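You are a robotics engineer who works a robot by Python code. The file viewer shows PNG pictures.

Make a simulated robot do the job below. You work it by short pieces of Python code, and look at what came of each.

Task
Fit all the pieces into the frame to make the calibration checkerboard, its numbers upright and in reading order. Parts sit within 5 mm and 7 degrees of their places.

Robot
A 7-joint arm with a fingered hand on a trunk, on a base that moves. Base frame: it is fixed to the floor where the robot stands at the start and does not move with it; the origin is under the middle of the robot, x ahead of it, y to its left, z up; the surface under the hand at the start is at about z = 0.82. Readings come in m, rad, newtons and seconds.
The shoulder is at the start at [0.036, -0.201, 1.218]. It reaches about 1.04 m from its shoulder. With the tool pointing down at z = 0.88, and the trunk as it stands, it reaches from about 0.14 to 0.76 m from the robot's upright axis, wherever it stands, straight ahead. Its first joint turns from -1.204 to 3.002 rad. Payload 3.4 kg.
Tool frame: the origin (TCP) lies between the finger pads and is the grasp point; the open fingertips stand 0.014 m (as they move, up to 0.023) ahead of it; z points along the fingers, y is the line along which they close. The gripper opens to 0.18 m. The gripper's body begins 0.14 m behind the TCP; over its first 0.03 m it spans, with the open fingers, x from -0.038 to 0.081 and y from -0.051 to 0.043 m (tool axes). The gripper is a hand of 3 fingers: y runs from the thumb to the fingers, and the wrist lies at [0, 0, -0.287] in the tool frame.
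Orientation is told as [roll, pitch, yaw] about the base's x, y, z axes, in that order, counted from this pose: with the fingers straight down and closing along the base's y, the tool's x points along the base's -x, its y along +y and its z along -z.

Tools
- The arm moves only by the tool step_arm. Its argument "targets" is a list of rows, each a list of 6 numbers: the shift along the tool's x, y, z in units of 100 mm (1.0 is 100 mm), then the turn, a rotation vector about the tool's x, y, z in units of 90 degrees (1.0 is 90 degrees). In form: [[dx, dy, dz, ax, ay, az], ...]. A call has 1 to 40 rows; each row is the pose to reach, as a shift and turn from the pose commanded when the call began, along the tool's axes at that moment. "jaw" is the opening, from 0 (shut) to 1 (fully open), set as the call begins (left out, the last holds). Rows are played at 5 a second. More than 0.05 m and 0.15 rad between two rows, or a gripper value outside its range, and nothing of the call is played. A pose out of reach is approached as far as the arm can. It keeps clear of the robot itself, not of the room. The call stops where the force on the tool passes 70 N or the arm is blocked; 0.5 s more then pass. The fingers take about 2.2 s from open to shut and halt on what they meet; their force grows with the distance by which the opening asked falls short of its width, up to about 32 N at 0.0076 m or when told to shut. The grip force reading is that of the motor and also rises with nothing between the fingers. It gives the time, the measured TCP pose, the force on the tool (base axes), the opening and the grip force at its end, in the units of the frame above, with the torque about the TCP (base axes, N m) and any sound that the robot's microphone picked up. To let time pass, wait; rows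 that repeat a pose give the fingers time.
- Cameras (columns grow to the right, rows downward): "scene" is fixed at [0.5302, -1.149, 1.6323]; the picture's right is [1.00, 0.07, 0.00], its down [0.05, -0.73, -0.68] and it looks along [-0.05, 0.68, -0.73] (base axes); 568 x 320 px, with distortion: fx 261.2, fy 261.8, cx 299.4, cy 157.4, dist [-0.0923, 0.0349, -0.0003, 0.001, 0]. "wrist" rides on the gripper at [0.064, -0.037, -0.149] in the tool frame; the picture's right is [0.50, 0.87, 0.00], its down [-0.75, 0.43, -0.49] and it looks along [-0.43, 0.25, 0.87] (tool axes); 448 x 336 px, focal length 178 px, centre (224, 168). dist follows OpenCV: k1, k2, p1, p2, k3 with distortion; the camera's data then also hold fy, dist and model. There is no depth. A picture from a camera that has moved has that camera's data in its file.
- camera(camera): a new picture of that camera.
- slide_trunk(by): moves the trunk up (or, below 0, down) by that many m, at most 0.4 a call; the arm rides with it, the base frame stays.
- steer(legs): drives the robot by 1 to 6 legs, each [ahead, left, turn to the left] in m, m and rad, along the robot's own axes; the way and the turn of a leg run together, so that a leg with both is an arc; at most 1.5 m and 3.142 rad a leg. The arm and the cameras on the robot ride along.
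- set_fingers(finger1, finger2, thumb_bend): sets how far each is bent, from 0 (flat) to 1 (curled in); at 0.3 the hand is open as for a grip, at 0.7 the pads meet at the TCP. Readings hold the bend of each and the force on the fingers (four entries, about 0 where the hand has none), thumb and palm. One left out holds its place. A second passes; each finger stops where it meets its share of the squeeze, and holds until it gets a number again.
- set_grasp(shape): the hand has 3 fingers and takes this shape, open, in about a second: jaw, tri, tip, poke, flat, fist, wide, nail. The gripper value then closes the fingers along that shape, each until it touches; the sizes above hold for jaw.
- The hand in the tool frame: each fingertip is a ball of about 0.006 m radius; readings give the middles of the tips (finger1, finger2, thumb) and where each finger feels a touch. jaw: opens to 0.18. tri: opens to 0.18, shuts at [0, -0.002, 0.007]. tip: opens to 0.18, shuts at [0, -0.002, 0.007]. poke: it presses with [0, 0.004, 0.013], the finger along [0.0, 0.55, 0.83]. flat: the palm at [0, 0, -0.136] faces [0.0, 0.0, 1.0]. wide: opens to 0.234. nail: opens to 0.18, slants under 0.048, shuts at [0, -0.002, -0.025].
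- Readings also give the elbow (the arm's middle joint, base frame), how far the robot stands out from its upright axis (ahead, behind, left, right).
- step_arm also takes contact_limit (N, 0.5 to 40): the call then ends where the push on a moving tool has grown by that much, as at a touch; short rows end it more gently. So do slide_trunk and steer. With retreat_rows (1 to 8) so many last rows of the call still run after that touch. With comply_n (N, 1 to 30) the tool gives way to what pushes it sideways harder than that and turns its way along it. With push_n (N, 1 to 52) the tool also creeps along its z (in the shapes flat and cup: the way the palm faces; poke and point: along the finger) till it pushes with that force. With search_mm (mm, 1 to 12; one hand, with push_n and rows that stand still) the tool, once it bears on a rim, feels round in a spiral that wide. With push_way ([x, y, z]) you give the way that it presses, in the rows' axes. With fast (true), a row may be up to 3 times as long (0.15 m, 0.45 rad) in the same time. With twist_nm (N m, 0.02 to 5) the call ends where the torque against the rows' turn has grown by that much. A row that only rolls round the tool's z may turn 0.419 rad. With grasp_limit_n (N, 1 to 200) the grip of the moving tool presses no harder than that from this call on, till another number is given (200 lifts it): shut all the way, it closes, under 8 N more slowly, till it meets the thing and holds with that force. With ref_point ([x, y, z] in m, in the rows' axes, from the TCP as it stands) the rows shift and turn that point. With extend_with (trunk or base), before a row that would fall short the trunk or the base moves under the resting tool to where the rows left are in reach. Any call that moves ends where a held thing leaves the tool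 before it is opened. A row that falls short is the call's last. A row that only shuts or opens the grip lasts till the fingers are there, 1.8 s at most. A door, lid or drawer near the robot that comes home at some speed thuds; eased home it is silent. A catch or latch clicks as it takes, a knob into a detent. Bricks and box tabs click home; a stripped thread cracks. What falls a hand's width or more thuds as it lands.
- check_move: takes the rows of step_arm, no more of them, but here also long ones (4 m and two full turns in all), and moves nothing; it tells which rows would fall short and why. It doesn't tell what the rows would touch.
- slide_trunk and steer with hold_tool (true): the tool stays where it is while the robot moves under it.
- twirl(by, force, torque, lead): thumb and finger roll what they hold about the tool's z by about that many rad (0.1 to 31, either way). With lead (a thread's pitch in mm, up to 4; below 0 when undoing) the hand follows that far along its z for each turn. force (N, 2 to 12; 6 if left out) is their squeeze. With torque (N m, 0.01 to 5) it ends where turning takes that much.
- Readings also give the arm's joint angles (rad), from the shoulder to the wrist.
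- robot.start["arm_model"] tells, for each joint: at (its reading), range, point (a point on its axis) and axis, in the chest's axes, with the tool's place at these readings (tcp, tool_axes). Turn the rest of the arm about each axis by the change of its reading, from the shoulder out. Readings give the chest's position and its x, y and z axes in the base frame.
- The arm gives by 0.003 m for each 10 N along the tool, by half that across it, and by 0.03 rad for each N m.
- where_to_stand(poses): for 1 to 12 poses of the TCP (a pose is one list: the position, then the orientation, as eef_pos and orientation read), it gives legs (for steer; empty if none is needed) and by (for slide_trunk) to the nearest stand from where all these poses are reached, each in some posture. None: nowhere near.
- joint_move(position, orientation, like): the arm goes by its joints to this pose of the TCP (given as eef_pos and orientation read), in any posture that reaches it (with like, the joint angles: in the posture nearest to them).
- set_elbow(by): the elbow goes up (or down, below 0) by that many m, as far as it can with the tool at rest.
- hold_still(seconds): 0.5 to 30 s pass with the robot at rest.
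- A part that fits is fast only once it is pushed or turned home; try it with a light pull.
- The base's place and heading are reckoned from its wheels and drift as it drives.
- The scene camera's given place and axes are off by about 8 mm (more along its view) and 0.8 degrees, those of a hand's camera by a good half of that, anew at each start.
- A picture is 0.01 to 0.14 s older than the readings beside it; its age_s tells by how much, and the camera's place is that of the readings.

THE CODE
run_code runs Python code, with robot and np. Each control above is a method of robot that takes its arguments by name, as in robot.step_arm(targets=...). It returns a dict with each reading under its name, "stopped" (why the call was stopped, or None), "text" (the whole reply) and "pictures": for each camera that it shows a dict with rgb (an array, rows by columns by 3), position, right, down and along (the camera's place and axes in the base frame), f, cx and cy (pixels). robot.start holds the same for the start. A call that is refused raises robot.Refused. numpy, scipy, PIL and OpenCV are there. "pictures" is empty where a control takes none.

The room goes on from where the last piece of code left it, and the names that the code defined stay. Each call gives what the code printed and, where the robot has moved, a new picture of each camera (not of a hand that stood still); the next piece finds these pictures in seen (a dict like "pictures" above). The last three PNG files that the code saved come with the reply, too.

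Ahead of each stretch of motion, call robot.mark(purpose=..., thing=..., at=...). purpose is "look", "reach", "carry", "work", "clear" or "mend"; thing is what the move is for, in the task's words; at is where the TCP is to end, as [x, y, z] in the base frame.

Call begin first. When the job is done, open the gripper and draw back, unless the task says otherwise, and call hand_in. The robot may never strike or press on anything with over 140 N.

Request:
begin()

```text
The code runs in /workdir/runs/start0.
time_s: 0.0
eef_pos: [0.5853, 0.1482, 1.0931]
orientation: [0.0, -0.001, 0.0]
ft_force: [0.6, 0.2, -0.3]
moment: [-0.01, -0.06, -0.01]
opening: 0.18
grip_force: 0.1
shape: jaw
bend: [0.3, 0.3, 0.3]
finger forces: [0.0, 0.0, 0.0, 0.0, 0.0, 0.0]
fingertips: [[0.0833, 0.0483, 0.0068], [-0.0832, 0.048, 0.0066], [0.0001, -0.0955, 0.0073]]
joint angles: [1.627, -0.073, -1.112, 1.314, 1.445, -2.014, -0.213]
elbow: [0.4142, -0.1454, 1.2331]
trunk travel left (down, up): [-0.325, 0.217]
robot x, y, heading: [-0.0008, -0.0021, 0.0]
stands out: [0.678, 0.256, 0.239, 0.266]
chest position: [0.0196, -0.0012, 1.219]
chest axes: [[0.9984, 0.0001, -0.056], [0.0, 1.0, 0.0012], [0.056, -0.0012, 0.9984]]
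at 0 s; pictures: scene, wrist
```

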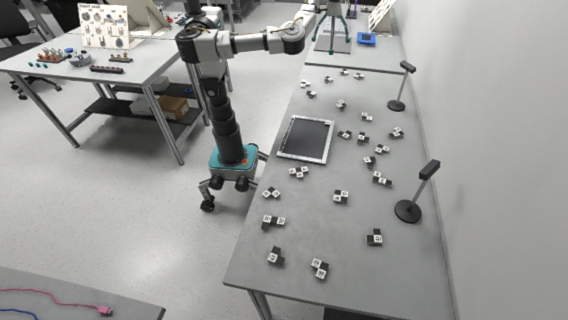

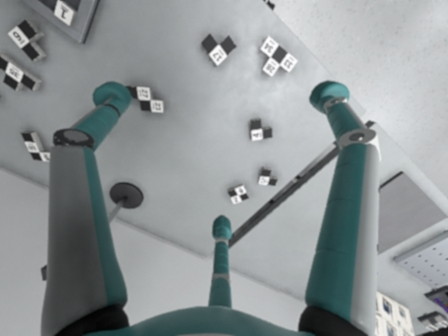

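```python
import numpy as np, cv2, os
from PIL import Image
print(robot.start.keys())
print(robot.start['text'])
print(robot.start['arm_model'])
for k,p in robot.start['pictures'].items():
    print(k,{kk:(vv if kk!='rgb' else vv.shape) for kk,vv in p.items()})
s=robot.start['pictures']['scene']['rgb']
w=robot.start['pictures']['wrist']['rgb']
Image.fromarray(s[50:300,230:450]).resize((220*5,250*5),Image.BICUBIC).save('s.png')
Image.fromarray(w).resize((448*3,336*3),Image.BICUBIC).save('w.png')
print(os.getcwd())
```

```text
dict_keys(['stopped', 'text', 'time_s', 'eef_pos', 'orientation', 'ft_force', 'moment', 'opening', 'grip_force', 'shape', 'bend', 'finger forces', 'fingertips', 'joint angles', 'elbow', 'trunk travel left (down, up)', 'robot x, y, heading', 'stands out', 'chest position', 'chest axes', 'pictures', 'arm_model'])
time_s: 0.0
eef_pos: [0.5853, 0.1482, 1.0931]
orientation: [0.0, -0.001, 0.0]
ft_force: [0.6, 0.2, -0.3]
moment: [-0.01, -0.06, -0.01]
opening: 0.18
grip_force: 0.1
shape: jaw
bend: [0.3, 0.3, 0.3]
finger forces: [0.0, 0.0, 0.0, 0.0, 0.0, 0.0]
fingertips: [[0.0833, 0.0483, 0.0068], [-0.0832, 0.048, 0.0066], [0.0001, -0.0955, 0.0073]]
joint angles: [1.627, -0.073, -1.112, 1.314, 1.445, -2.014, -0.213]
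elbow: [0.4142, -0.1454, 1.2331]
trunk travel left (down, up): [-0.325, 0.217]
robot x, y, heading: [-0.0008, -0.0021, 0.0]
stands out: [0.678, 0.256, 0.239, 0.266]
chest position: [0.0196, -0.0012, 1.219]
chest axes: [[0.9984, 0.0001, -0.056], [0.0, 1.0, 0.0012], [0.056, -0.0012, 0.9984]]
{'at': [1.6263, -0.07348, -1.1123, 1.31336, 1.44566, -2.01359, -0.21206], 'range': [[-1.15192, 2.96706], [-0.40143, 2.56563], [-2.56563, 2.56563], [0.03491, 2.51327], [-2.86234, 2.86234], [-2.00713, 2.00713], [-3.00197, 3.00197]], 'point': [[0.0154, -0.1246, 0.0006], [0.0154, -0.1995, 0.0007], [0.1303, -0.1911, 0.0075], [0.3955, -0.1426, 0.0374], [0.4459, -0.0472, 0.0854], [0.5504, 0.1524, 0.1949], [0.5537, 0.1523, 0.14]], 'axis': [[-0.0001, -1.0, 0.0012], [0.0593, -0.0012, -0.9982], [0.9956, 0.0733, 0.059], [-0.0208, -0.4404, 0.8976], [0.1646, 0.884, 0.4375], [0.9758, -0.2106, 0.0583], [0.0592, -0.0017, -0.9982]], 'slides': [False, False, False, False, False, False, False], 'tcp': [0.5675, 0.1519, -0.0918], 'tool_axes': [[-0.9982, 0.0001, -0.0592], [0.0002, 1.0, -0.0017], [0.0592, -0.0017, -0.9982]]}
scene {'position': array([ 0.5302, -1.149 ,  1.6323]), 'right': array([0.9978, 0.0669, 0.    ]), 'down': array([ 0.0488, -0.7281, -0.6837]), 'along': array([-0.0458,  0.6822, -0.7297]), 'f': 261.2, 'cx': 299.4, 'cy': 157.4, 'fy': 261.8, 'dist': array([-0.0923,  0.0349, -0.0003,  0.001 ,  0.    ]), 'model': 'radial', 'age_s': 0.067, 'rgb': (320, 568, 3)}
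wrist {'position': array([0.5209, 0.113 , 1.242 ]), 'right': array([-0.4984,  0.867 ,  0.0013]), 'down': array([0.7554, 0.4335, 0.4914]), 'along': array([ 0.4254,  0.2458, -0.871 ]), 'f': 178.5, 'cx': 224.0, 'cy': 168.0, 'age_s': 0.021, 'rgb': (336, 448, 3)}
/workdir/runs/start0
at 0 s; pictures: s.png, w.png
```

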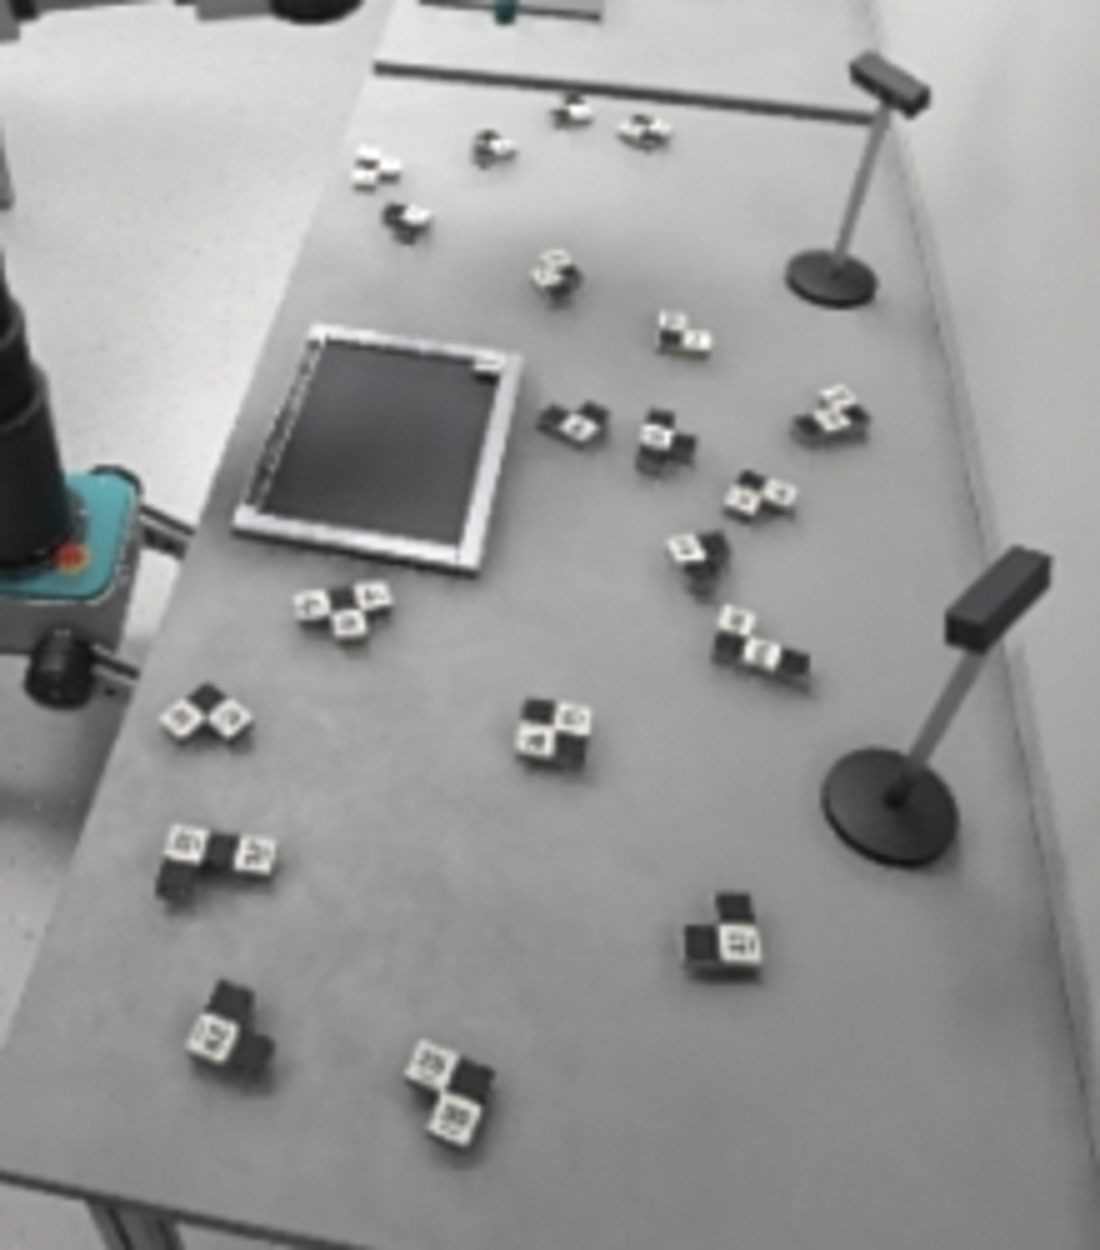

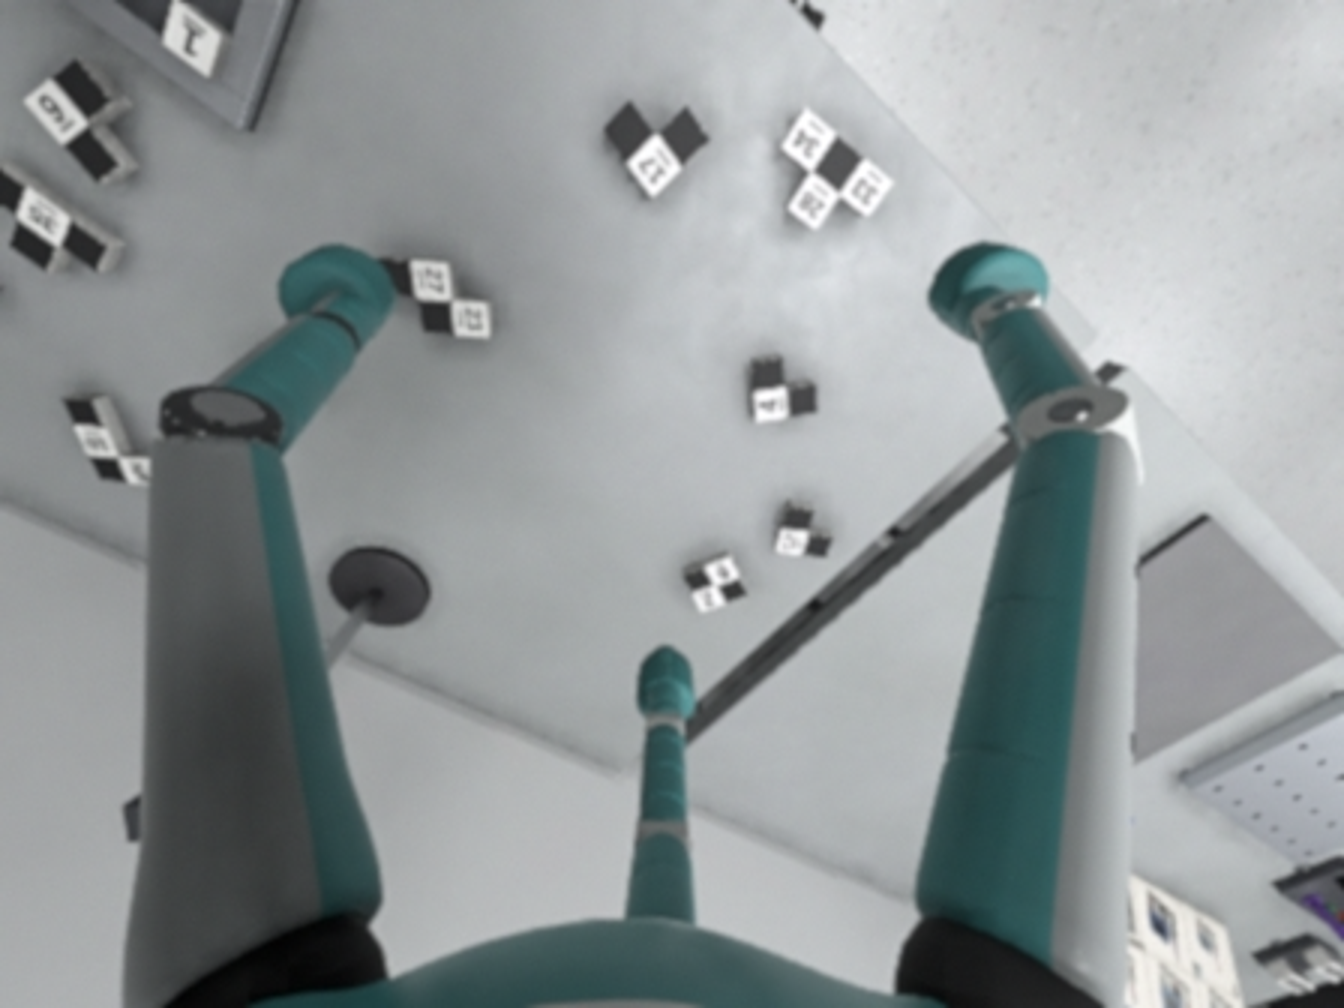

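```python
def avgpic(cam,n=8):
    ps=[robot.camera(camera=cam)['pictures'][cam] for i in range(n)]
    p=dict(ps[-1]); p['rgb']=np.mean([q['rgb'].astype(np.float32) for q in ps],0)
    p['sd']=np.std([q['rgb'].astype(np.float32) for q in ps],0).mean()
    return p
def proj(p,P):
    P=np.asarray(P,float); d=P-p['position']
    x=d@p['right']; y=d@p['down']; z=d@p['along']
    z=np.where(z<1e-3,1e-3,z)
    x=x/z;y=y/z
    if 'dist' in p:
        k1,k2,p1,p2,k3=p['dist']; r2=x*x+y*y
        g=1+k1*r2+k2*r2**2+k3*r2**3
        x,y=x*g+2*p1*x*y+p2*(r2+2*x*x), y*g+p1*(r2+2*y*y)+2*p2*x*y
    return np.stack([p['f']*x+p['cx'],p.get('fy',p['f'])*y+p['cy']],-1)
def ortho(p,x0,x1,y0,y1,z,res=0.001,interp=cv2.INTER_CUBIC):
    # picture: up = +x, left = +y
    xs=np.arange(x1,x0,-res); ys=np.arange(y1,y0,-res)
    X,Y=np.meshgrid(xs,ys,indexing='ij')
    uv=proj(p,np.stack([X,Y,np.full_like(X,z)],-1)).astype(np.float32)
    return cv2.remap(p['rgb'].astype(np.float32),uv[...,0],uv[...,1],interp)
def grid(im,x0,x1,y0,y1,res,step=0.1):
    im=np.ascontiguousarray(np.clip(im,0,255).astype(np.uint8))
    for x in np.arange(np.ceil(x0/step-1e-6)*step,x1,step):
        r=int(round((x1-x)/res)); cv2.line(im,(0,r),(12,r),(255,0,0),1); cv2.putText(im,'%.2f'%x,(14,r+4),0,0.4,(255,0,0),1)
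        for y in np.arange(np.ceil(y0/step-1e-6)*step,y1,step):
            c=int(round((y1-y)/res)); cv2.circle(im,(c,r),1,(255,0,0),-1)
    for y in np.arange(np.ceil(y0/step-1e-6)*step,y1,step):
        c=int(round((y1-y)/res)); cv2.line(im,(c,0),(c,12),(255,0,0),1); cv2.putText(im,'%.2f'%y,(c-15,24),0,0.4,(255,0,0),1)
    return im
def save(im,n): Image.fromarray(np.clip(im,0,255).astype(np.uint8)).save(n)
S0=avgpic('scene',16); W0=avgpic('wrist',8)
print(S0['sd'],W0['sd'])
b=(0.2,1.1,-0.85,0.7)
save(grid(ortho(S0,*b,0.83,0.001),*b,0.001),'so.png')
b=(0.3,1.1,-0.3,0.7)
save(grid(ortho(W0,*b,0.83,0.0008),*b,0.0008),'wo.png')
```

```text
0.7374146 13.529661
at 0 s; pictures: so.png, wo.png
```

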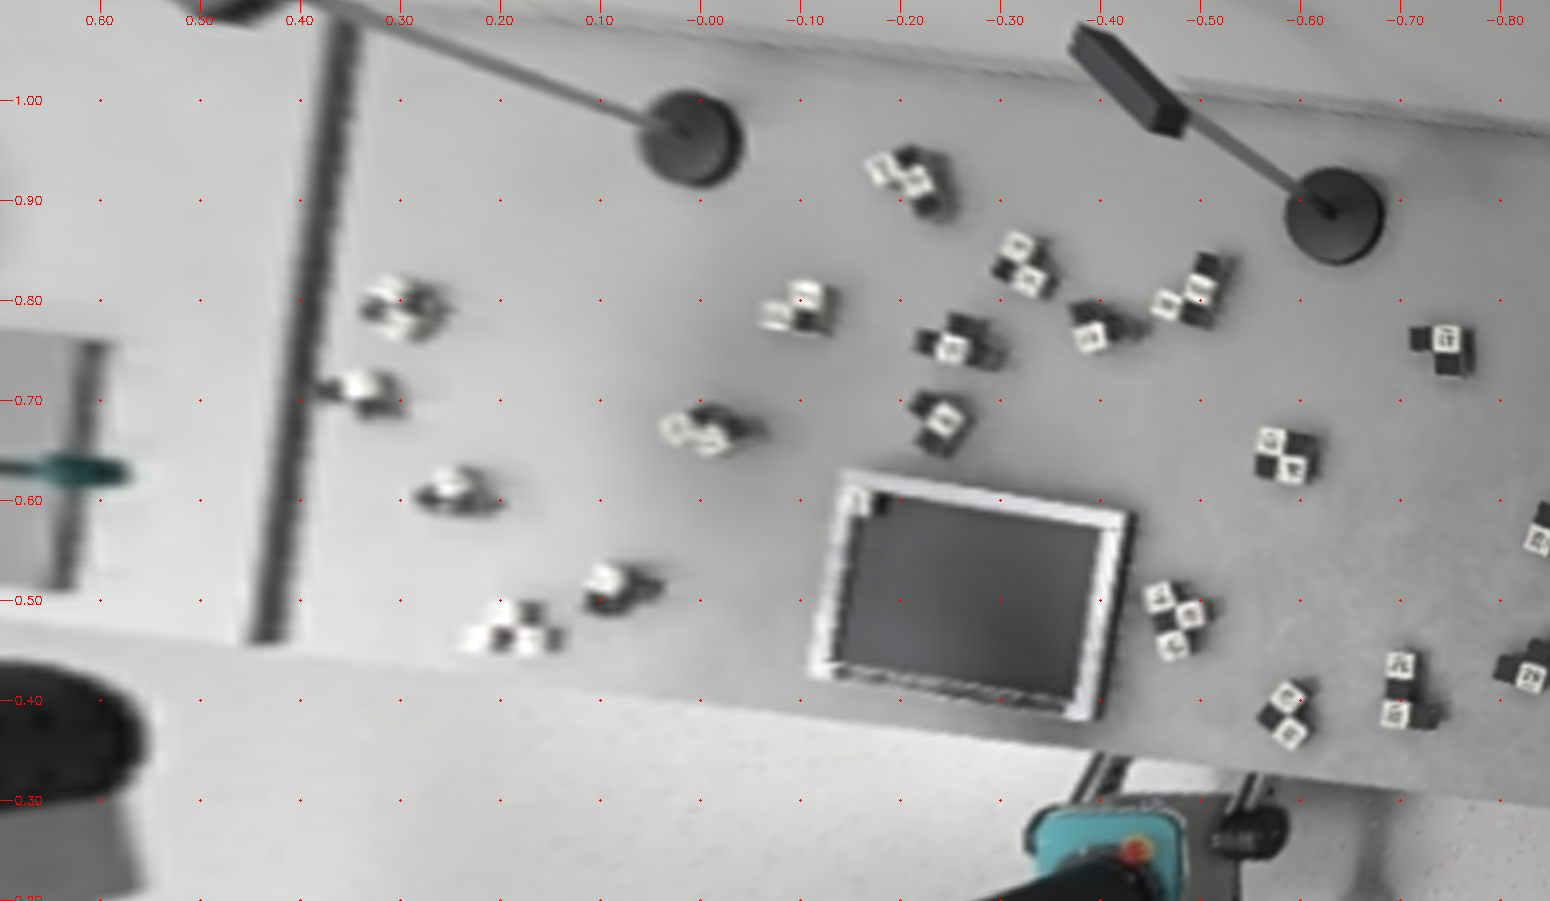

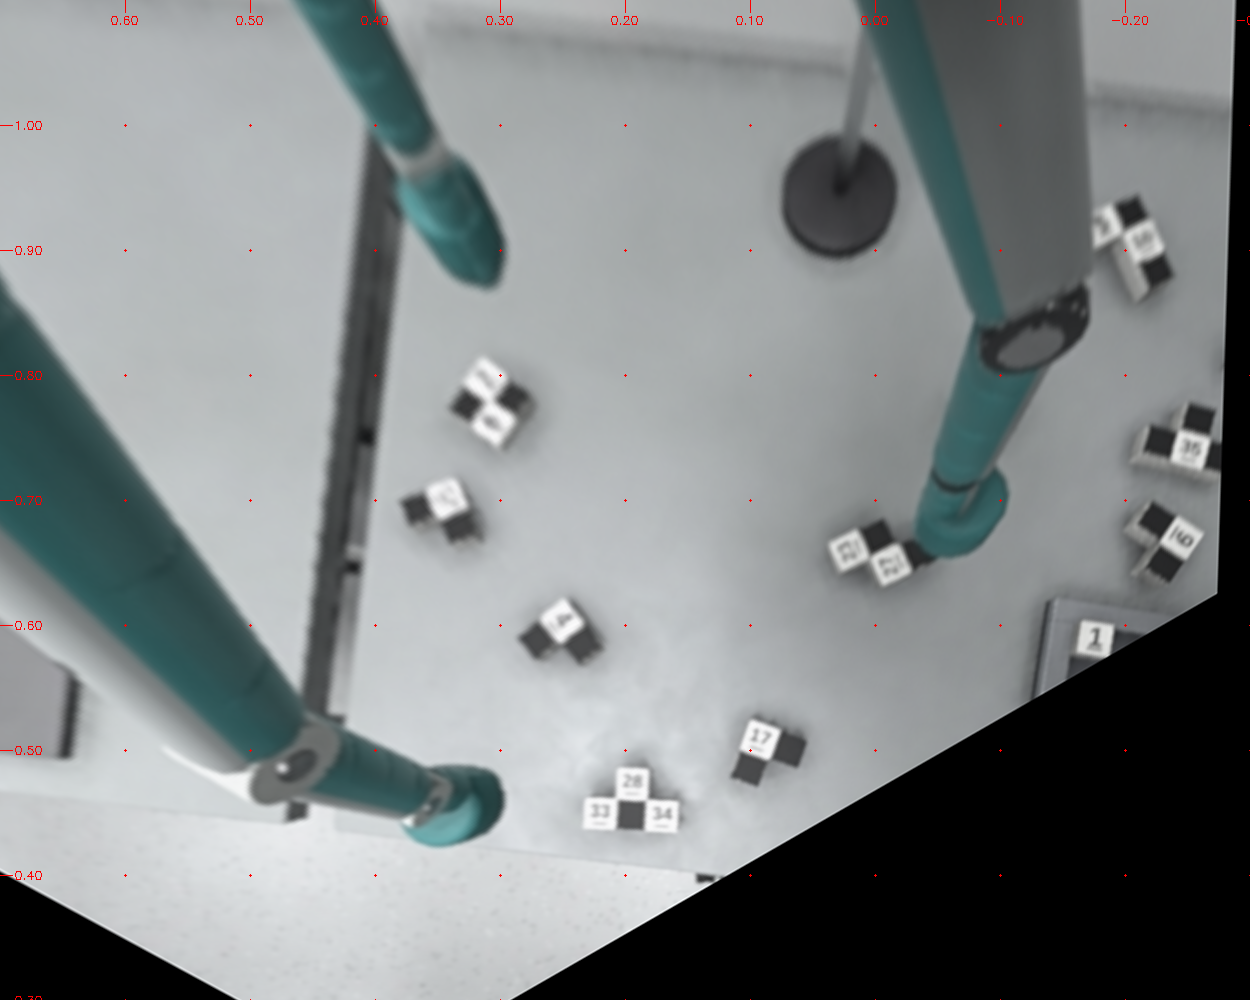

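```python
ps=[robot.camera(camera='wrist') for i in range(8)]
print([round(float(p['pictures']['wrist']['rgb'].mean()),1) for p in ps],[p['time_s'] for p in ps] if 'time_s' in ps[0] else ps[0].keys())
print(ps[0]['text'])
A=np.array([p['pictures']['wrist']['rgb'].astype(np.float32) for p in ps])
print(A.std(0).mean())
w=A.mean(0)
save(cv2.resize(w[0:120,0:160],None,fx=8,fy=8,interpolation=cv2.INTER_CUBIC),'a.png')
save(cv2.resize(S0['rgb'][105:175,270:345],None,fx=14,fy=14,interpolation=cv2.INTER_CUBIC),'b.png')
save(cv2.resize(S0['rgb'][0:230,160:400],None,fx=5,fy=5,interpolation=cv2.INTER_CUBIC),'c.png')
```

```text
[150.8, 139.3, 142.3, 156.0, 162.1, 151.6, 158.6, 145.6] dict_keys(['stopped', 'text', 'taken', 'pictures'])
taken
7.5013947
at 0 s; pictures: a.png, b.png, c.png
```

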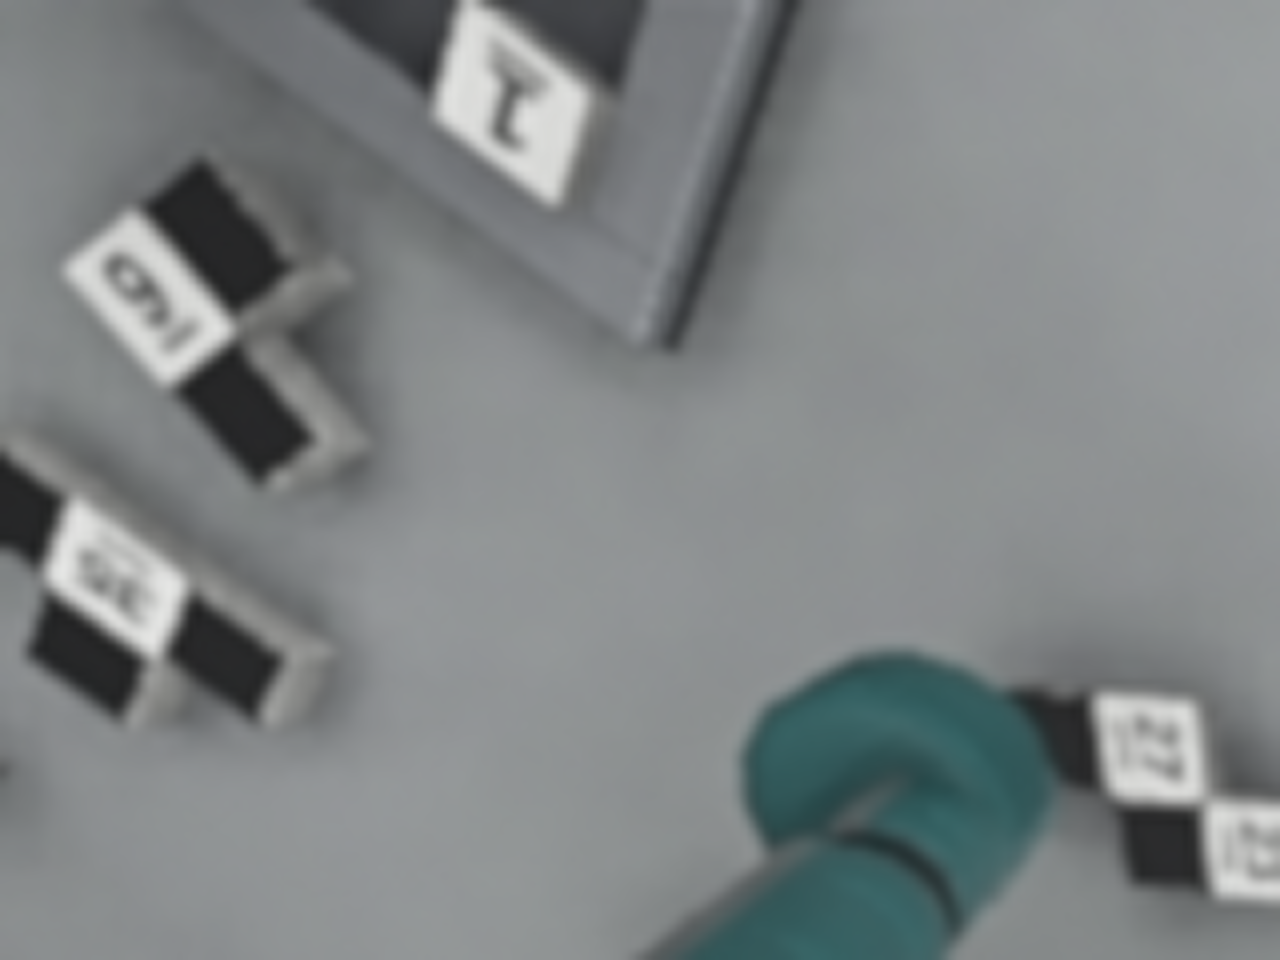

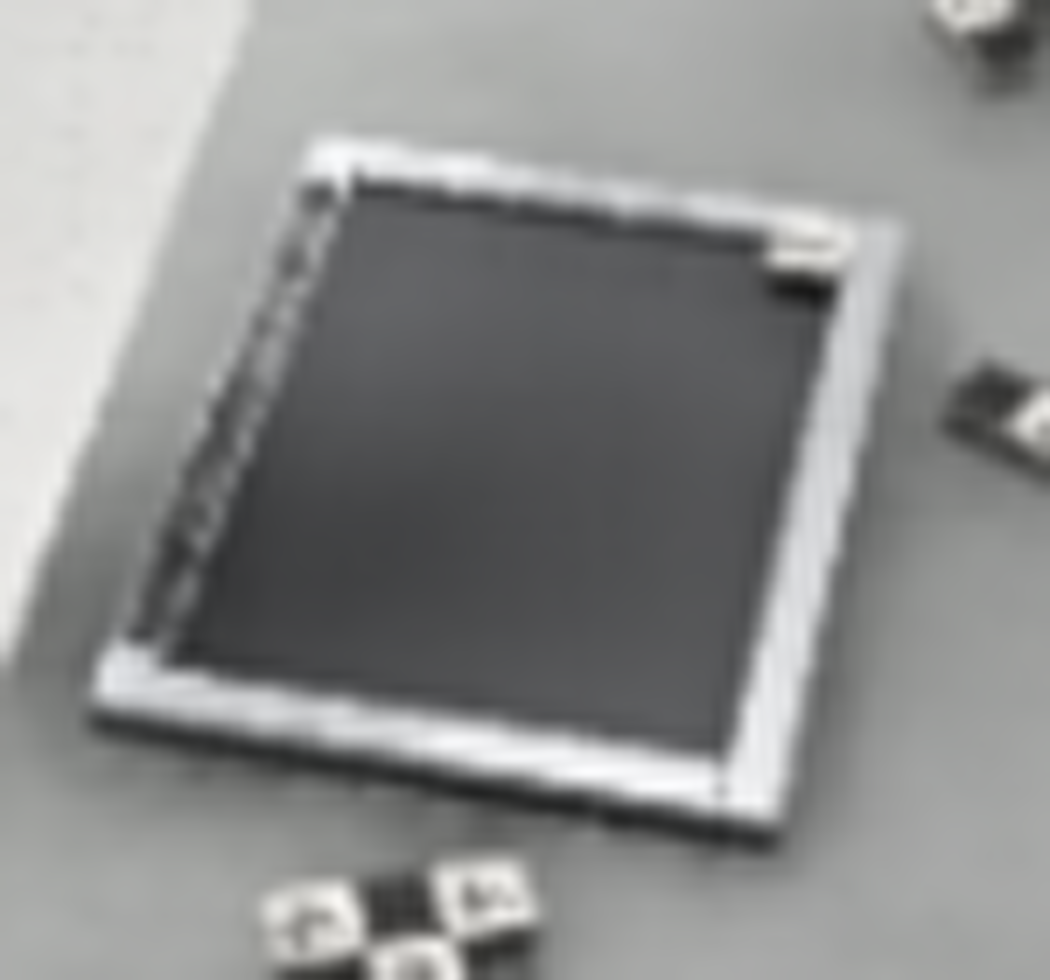

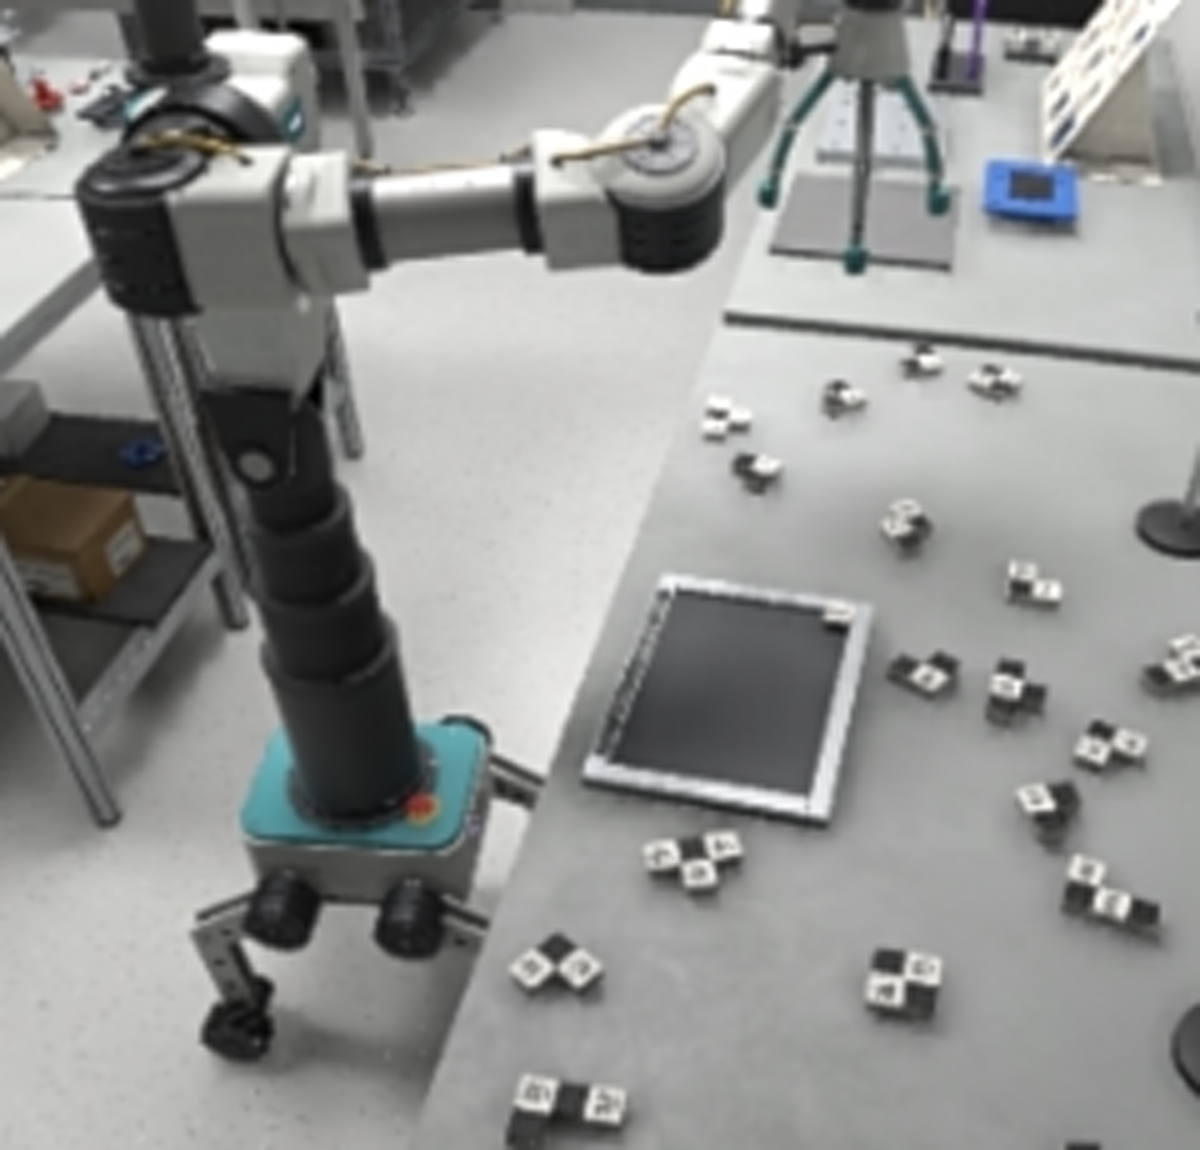

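```python
S0=avgpic('scene',40)
cands=[(0.79,0.30),(0.705,0.335),(0.605,0.245),(0.51,0.085),(0.47,0.19),(0.67,0.0),(0.795,-0.095),(0.92,-0.21),(0.835,-0.315),(0.755,-0.255),(0.68,-0.235),(0.77,-0.40),(0.805,-0.49),(0.645,-0.58),(0.75,-0.74),(0.48,-0.47),(0.385,-0.585),(0.41,-0.705),(0.43,-0.825),(0.57,-0.855)]
def sharpen(im,s=0.8,it=15):
    g=im.mean(2) if im.ndim==3 else im
    g=np.maximum(g,1).astype(np.float32); u=g.copy()
    for i in range(it):
        u=u*cv2.GaussianBlur(g/np.maximum(cv2.GaussianBlur(u,(0,0),s),1e-3),(0,0),s)
    return np.repeat(u[...,None],3,2)
Sd=dict(S0); Sd['rgb']=sharpen(S0['rgb'],0.7,8)
tiles=[]
for i,(x,y) in enumerate(cands):
    t=ortho(Sd,x-0.06,x+0.06,y-0.06,y+0.06,0.835,0.0004,cv2.INTER_LANCZOS4)[:300,:300]
    t=np.ascontiguousarray(np.clip(t,0,255).astype(np.uint8)); cv2.putText(t,'%d (%.2f,%.2f)'%(i,x,y),(3,15),0,0.5,(255,0,0),1)
    tiles.append(t)
save(np.vstack([np.hstack(tiles[i*5:i*5+5]) for i in range(4)]),'a.png')
import glob
print(glob.glob('/usr/share/fonts/**/*.ttf',recursive=True)[:20])
import scipy; print(scipy.__version__, cv2.__version__)
try:
    import matplotlib; print(matplotlib.__file__)
except Exception as e: print(e)
```

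```text
[]
1.16.1 4.12.0
No module named 'matplotlib'
at 0 s; pictures: a.png
```

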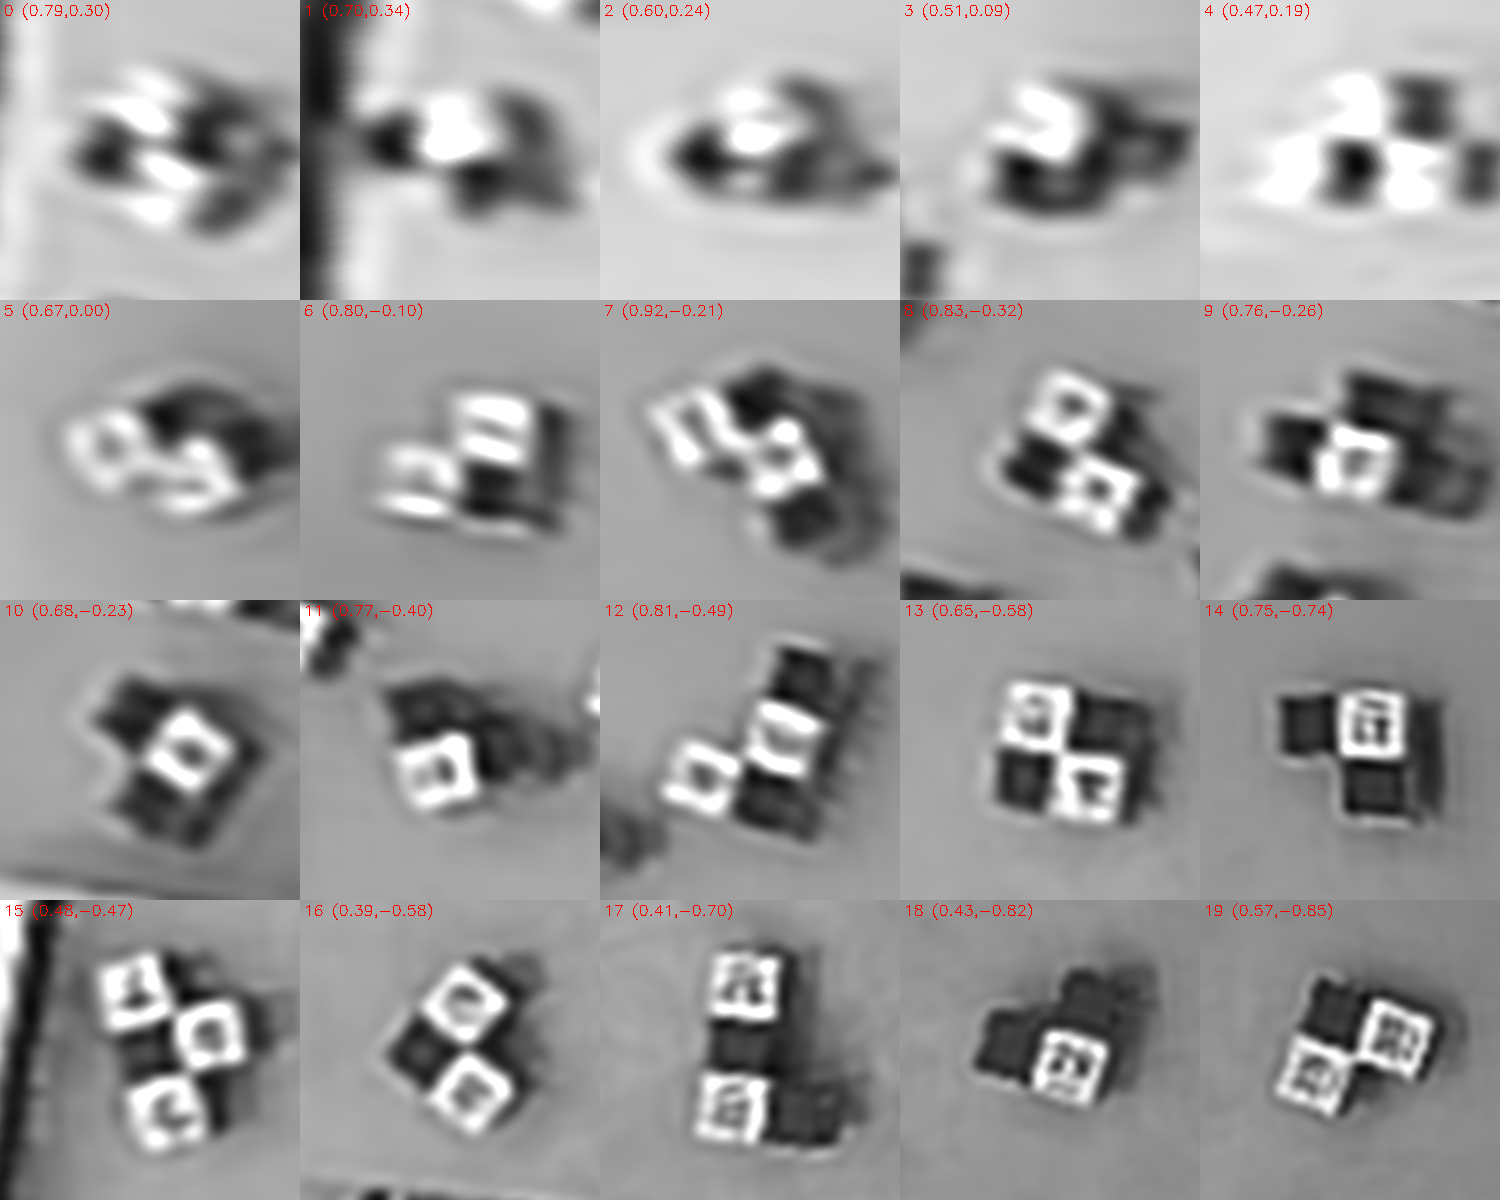

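```python
from scipy.spatial.transform import Rotation as Rot
from scipy.optimize import least_squares, minimize
R0=np.diag([-1.,1.,-1.])
def Rof(o): return Rot.from_euler('xyz',o).as_matrix()@R0
def Ryaw(y): return Rof([0,0,y])
AM=robot.start['arm_model']
def fk(q):
    R=np.eye(3); t=np.zeros(3); pts=[]
    for i in range(7):
        a=np.array(AM['axis'][i]); p=np.array(AM['point'][i]); pts.append(R@p+t)
        Ri=Rot.from_rotvec(a/np.linalg.norm(a)*(q[i]-AM['at'][i])).as_matrix()
        t=t+R@(p-Ri@p); R=R@Ri
    return R@np.array(AM['tcp'])+t, R@np.array(AM['tool_axes']).T, pts
st=robot.start
Cp=np.array(st['chest position']); CR=np.array(st['chest axes']).T
p,R,pts=fk(st['joint angles']); print(Cp+CR@p, CR@R)
for poses in ([[0.785,0.305,0.85,0,0,0],[0.69,0.34,0.85,0,0,0],[0.58,-0.2,0.86,0,0,0],[0.45,-0.19,0.86,0,0,0]],
              [[0.785,0.305,0.85,0,0,0],[0.69,0.34,0.85,0,0,0],[0.58,-0.2,0.86,0,0,0],[0.45,-0.19,0.86,0,0,0],[0.91,-0.21,0.85,0,0,0],[0.75,-0.74,0.85,0,0,0],[0.57,-0.855,0.85,0,0,0],[0.42,-0.36,0.86,0,0,0]],
              [[0.58,-0.2,0.86,0,0,0],[0.45,-0.19,0.86,0,0,0],[0.91,-0.21,0.85,0,0,0],[0.75,-0.74,0.85,0,0,0],[0.57,-0.855,0.85,0,0,0],[0.42,-0.36,0.86,0,0,0],[0.595,0.25,0.85,0,0,0]]):
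    try: print(robot.where_to_stand(poses=poses)['text'])
    except Exception as e: print('ref',e)
def rel(p0,Rc,p,R):
    return list(Rc.T@(np.array(p)-p0)*10)+list(Rot.from_matrix(Rc.T@R).as_rotvec()/(np.pi/2))
p0=np.array(st['eef_pos']); Rc=Rof(st['orientation'])
for tgt in ([0.6,0.25,0.86],[0.69,0.34,0.86],[0.5,-0.3,0.95],[0.78,-0.2,0.86],[0.27,-0.2,0.86],[0.57,-0.7,0.86]):
    print(tgt,robot.check_move(targets=[rel(p0,Rc,tgt,Ryaw(0))])['text'])
```

```text
[0.58131107 0.15056978 1.09631753] [[-9.99912145e-01 -6.44862341e-04  4.66324003e-03]
 [-6.79816406e-04  1.00000171e+00 -7.02650179e-04]
 [-4.66260963e-03 -7.18288317e-04 -9.99914262e-01]]
legs: [[0.15, 0.225, 0.0]]
by: -0.2
legs: [[0.225, -0.15, 0.0], [0.0, 0.0, 1.047]]
by: 0.2
legs: [[0.225, -0.225, 0.0], [0.0, 0.0, 1.047]]
by: 0.2
[0.6, 0.25, 0.86] every row is in reach
fingertips at the last pose, as now bent (base frame): [[0.516, 0.3, 0.854], [0.682, 0.3, 0.853], [0.599, 0.156, 0.854]]
[0.69, 0.34, 0.86] would fall short: row 1 (row 1: joint 2 at its end (1 is at the shoulder); short by 0.165 m and 0.0 rad; no clear posture reaches the last pose from here; it does with the base 0.071 m ahead and 0.071 to the left and the trunk moved by -0.3; with extend_with the robot looks for a place from which the rows are in reach)
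fingertips at the last pose, as now bent (base frame): [[0.606, 0.39, 0.853], [0.772, 0.39, 0.853], [0.689, 0.246, 0.853]]
[0.5, -0.3, 0.95] every row is in reach
fingertips at the last pose, as now bent (base frame): [[0.416, -0.25, 0.944], [0.582, -0.25, 0.944], [0.499, -0.394, 0.944]]
[0.78, -0.2, 0.86] every row is in reach
fingertips at the last pose, as now bent (base frame): [[0.696, -0.15, 0.854], [0.862, -0.15, 0.854], [0.779, -0.294, 0.854]]
[0.27, -0.2, 0.86] would fall short: row 1 (row 1: joint 4, 6 at its end (1 is at the shoulder); short by 0.167 m and 0.0 rad; another posture of the arm reaches the last pose; with extend_with the robot looks for a place from which the rows are in reach)
fingertips at the last pose, as now bent (base frame): [[0.186, -0.15, 0.854], [0.352, -0.15, 0.854], [0.269, -0.294, 0.854]]
[0.57, -0.7, 0.86] every row is in reach
fingertips at the last pose, as now bent (base frame): [[0.486, -0.65, 0.854], [0.652, -0.65, 0.854], [0.569, -0.794, 0.854]]
at 0 s; pictures: scene, wrist
```

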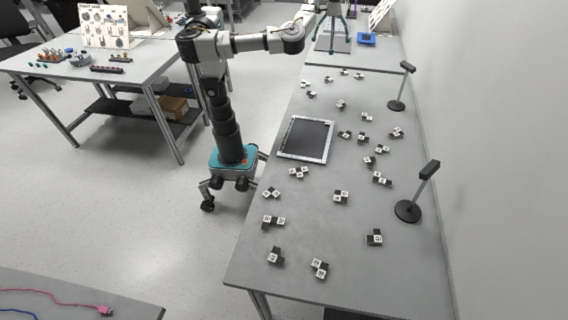

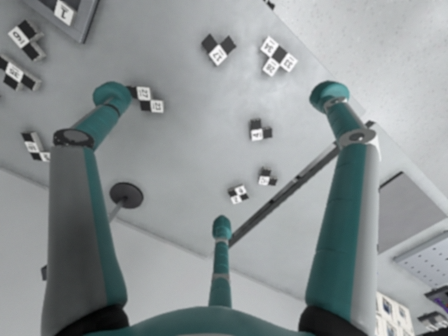

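```python
AX=np.array(AM['axis']); AX/=np.linalg.norm(AX,axis=1)[:,None]; PT=np.array(AM['point']); QAT=np.array(AM['at']); RNG=np.array(AM['range'])
def rod(a,t):
    K=np.array([[0,-a[2],a[1]],[a[2],0,-a[0]],[-a[1],a[0],0]]); return np.eye(3)+np.sin(t)*K+(1-np.cos(t))*K@K
def fkj(q):
    R=np.eye(3); t=np.zeros(3); pts=[];axs=[]
    for i in range(7):
        pts.append(R@PT[i]+t); axs.append(R@AX[i])
        Ri=rod(AX[i],q[i]-QAT[i]); t=t+R@(PT[i]-Ri@PT[i]); R=R@Ri
    p=R@np.array(AM['tcp'])+t; pts=np.array(pts); axs=np.array(axs)
    J=np.vstack([np.cross(axs,p-pts).T,axs.T])
    return p,R@np.array(AM['tool_axes']).T,J,pts
def ik(pc,zc,q0,margin=0.0,it=60):
    # position + tool z only (yaw free), in chest axes
    q=np.array(q0,float)
    lo=RNG[:,0]+margin; hi=RNG[:,1]-margin; lo[3]=0.45
    for k in range(it):
        p,R,J,_=fkj(q)
        e=np.r_[pc-p,np.cross(R[:,2],zc)*0.3]
        if np.linalg.norm(e)<2e-4: break
        Pz=np.eye(3)-np.outer(R[:,2],R[:,2]); Jm=np.vstack([J[:3],Pz@J[3:]*0.3])
        w=np.ones(7)
        for _ in range(3):
            Jw=Jm*w; dq=w*(Jw.T@np.linalg.solve(Jw@Jw.T+1e-4*np.eye(6),e))
            bad=((q<=lo+1e-6)&(dq<0))|((q>=hi-1e-6)&(dq>0))
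            if not bad.any(): break
            w[bad]=0
        n=np.abs(dq).max(); dq*=min(1,0.3/max(n,1e-9)); q=np.clip(q+dq,lo,hi)
    return q,np.linalg.norm(e)
def tochest(stand,P):
    bx,by,h,dz=stand; Rz=rod(np.array([0,0,1.]),h)
    c=np.array([bx,by,0])+Rz@(Cp+[0,0,dz]); Rr=Rz@CR
    return Rr.T@(np.array(P)-c), Rr.T@np.array([0,0,-1.])
# reach map in robot axes
q0=np.array([1.3,0.6,-1.3,1.3,1.4,-1.6,0])
for dz in (0,0.1):
  print('dz',dz)
  for x in np.arange(0.8,-0.21,-0.1):
    row=''
    for y in np.arange(0.4,-1.01,-0.05):
        ok=[ik(*tochest((0,0,0,dz),[x,y,z]),q0,0.08)[1]<1e-3 for z in (0.85,0.95)]
        row+='#' if all(ok) else ('+' if ok[0] else ('-' if ok[1] else '.'))
    print('%5.2f '%x,row)
print(' y from 0.4 to -1.0 in 0.05 steps')
```

```text
dz 0
 0.80  .............................
 0.70  .....-#############-.........
 0.60  ...###################-......
 0.50  ..######################.....
 0.40  ..########++.++###########...
 0.30  ..#####-..........#########..
 0.20  ...###.............########..
 0.10  ....+...............#######-.
 0.00  ....................+++#####.
-0.10  ...................++++####..
-0.20  ...................++++####..
dz 0.1
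 0.80  .............................
 0.70  ......#############..........
 0.60  ...-##################.......
 0.50  ..-#####################.....
 0.40  ..##########+############-...
 0.30  ..#####++.......++########-..
 0.20  ..+###+.........+++########..
 0.10  ...+#+..........++++#######..
 0.00  .....+..........++++#######-.
-0.10  .........+.....++++########..
-0.20  ..+.....+++...++++.-######-..
 y from 0.4 to -1.0 in 0.05 steps
at 0 s; pictures: none, as the robot has not moved
```

```python
seeds=[np.array([1.3,0.6,-1.3,1.3,1.4,-1.6,0]),np.array([1.8,1.0,-1.8,2.2,1.5,-1.4,0]),np.array([2.3,0.9,-2.2,2.3,1.5,-1.2,0]),np.array([1.0,1.2,-1.0,2.2,1.5,-1.6,0])]
def ikm(pc,zc,m=0.05):
    for s in seeds:
        q,e=ik(pc,zc,s,m)
        if e<1e-3: return q
    return None
for dz in (0,0.12):
  print('dz',dz)
  for x in np.arange(0.8,-0.01,-0.05):
    row=''
    for y in np.arange(0.4,-1.01,-0.05):
        ok=[ikm(*tochest((0,0,0,dz),[x,y,z])) is not None for z in (0.85,0.92)]
        row+='#' if all(ok) else ('+' if ok[0] else ('-' if ok[1] else '.'))
    print('%5.2f '%x,row)
for x in (0.3,0.33,0.36,0.4,0.45):
    print(x,robot.check_move(targets=[rel(p0,Rc,[0.5,-0.2,0.93],Ryaw(0)),rel(p0,Rc,[x,-0.2,0.93],Ryaw(0)),rel(p0,Rc,[x,-0.2,0.86],Ryaw(0))])['text'].split('\n')[0])
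for x in (0.76,0.78,0.8):
    print(x,robot.check_move(targets=[rel(p0,Rc,[0.5,-0.2,0.93],Ryaw(0)),rel(p0,Rc,[x,-0.2,0.93],Ryaw(0)),rel(p0,Rc,[x,-0.2,0.85],Ryaw(0))])['text'].split('\n')[0])
```

```text
dz 0
 0.80  .............................
 0.75  ........#########............
 0.70  .....-#############-.........
 0.65  ....#################........
 0.60  ...###################-......
 0.55  ...####################-.....
 0.50  ..######################.....
 0.45  ..#######################....
 0.40  ..#########+++############...
 0.35  ..#######.......##########...
 0.30  ..######.........+#########..
 0.25  ..#####...........#########..
 0.20  ...###.............########..
 0.15  ...+##.............+#######..
 0.10  ....+...............#######-.
 0.05  ....................+#######.
-0.00  ....................++######.
dz 0.12
 0.80  .............................
 0.75  ........--#####--............
 0.70  ......-###########-..........
 0.65  ....-###############-........
 0.60  ...-##################.......
 0.55  ...####################......
 0.50  ..-#####################.....
 0.45  ..######################-....
 0.40  ..#######################....
 0.35  ..########+++++###########...
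 0.30  ..######+++...+++#########...
 0.25  ..#####++.......++########-..
 0.20  ..#####+..+....+++#########..
 0.15  ..+###+..+.....++##########..
 0.10  ...###+.........+##########..
 0.05  ...+##+.+.......+##########..
-0.00  ....+#+.+.......+##########..
0.3 would fall short: row 2, 3 (row 2: joint 4 at its end (1 is at the shoulder); short by 0.092 m and 0.0 rad; another posture of the arm reaches the last pose; with extend_with the robot looks for a place from which the rows are in reach)
0.33 would fall short: row 2, 3 (row 2: joint 4 at its end (1 is at the shoulder); short by 0.062 m and 0.0 rad; another posture of the arm reaches the last pose; with extend_with the robot looks for a place from which the rows are in reach)
0.36 would fall short: row 2, 3 (row 2: joint 4 at its end (1 is at the shoulder); short by 0.033 m and 0.0 rad; another posture of the arm reaches the last pose; with extend_with the robot looks for a place from which the rows are in reach)
0.4 every row is in reach
0.45 every row is in reach
0.76 every row is in reach
0.78 every row is in reach
0.8 would fall short: row 2, 3 (row 2: the arm is stretched; short by 0.009 m and 0.0 rad; the last pose is in reach with the trunk moved by -0.05 m; with extend_with the robot looks for a place from which the rows are in reach)
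at 0 s; pictures: scene, wrist
```

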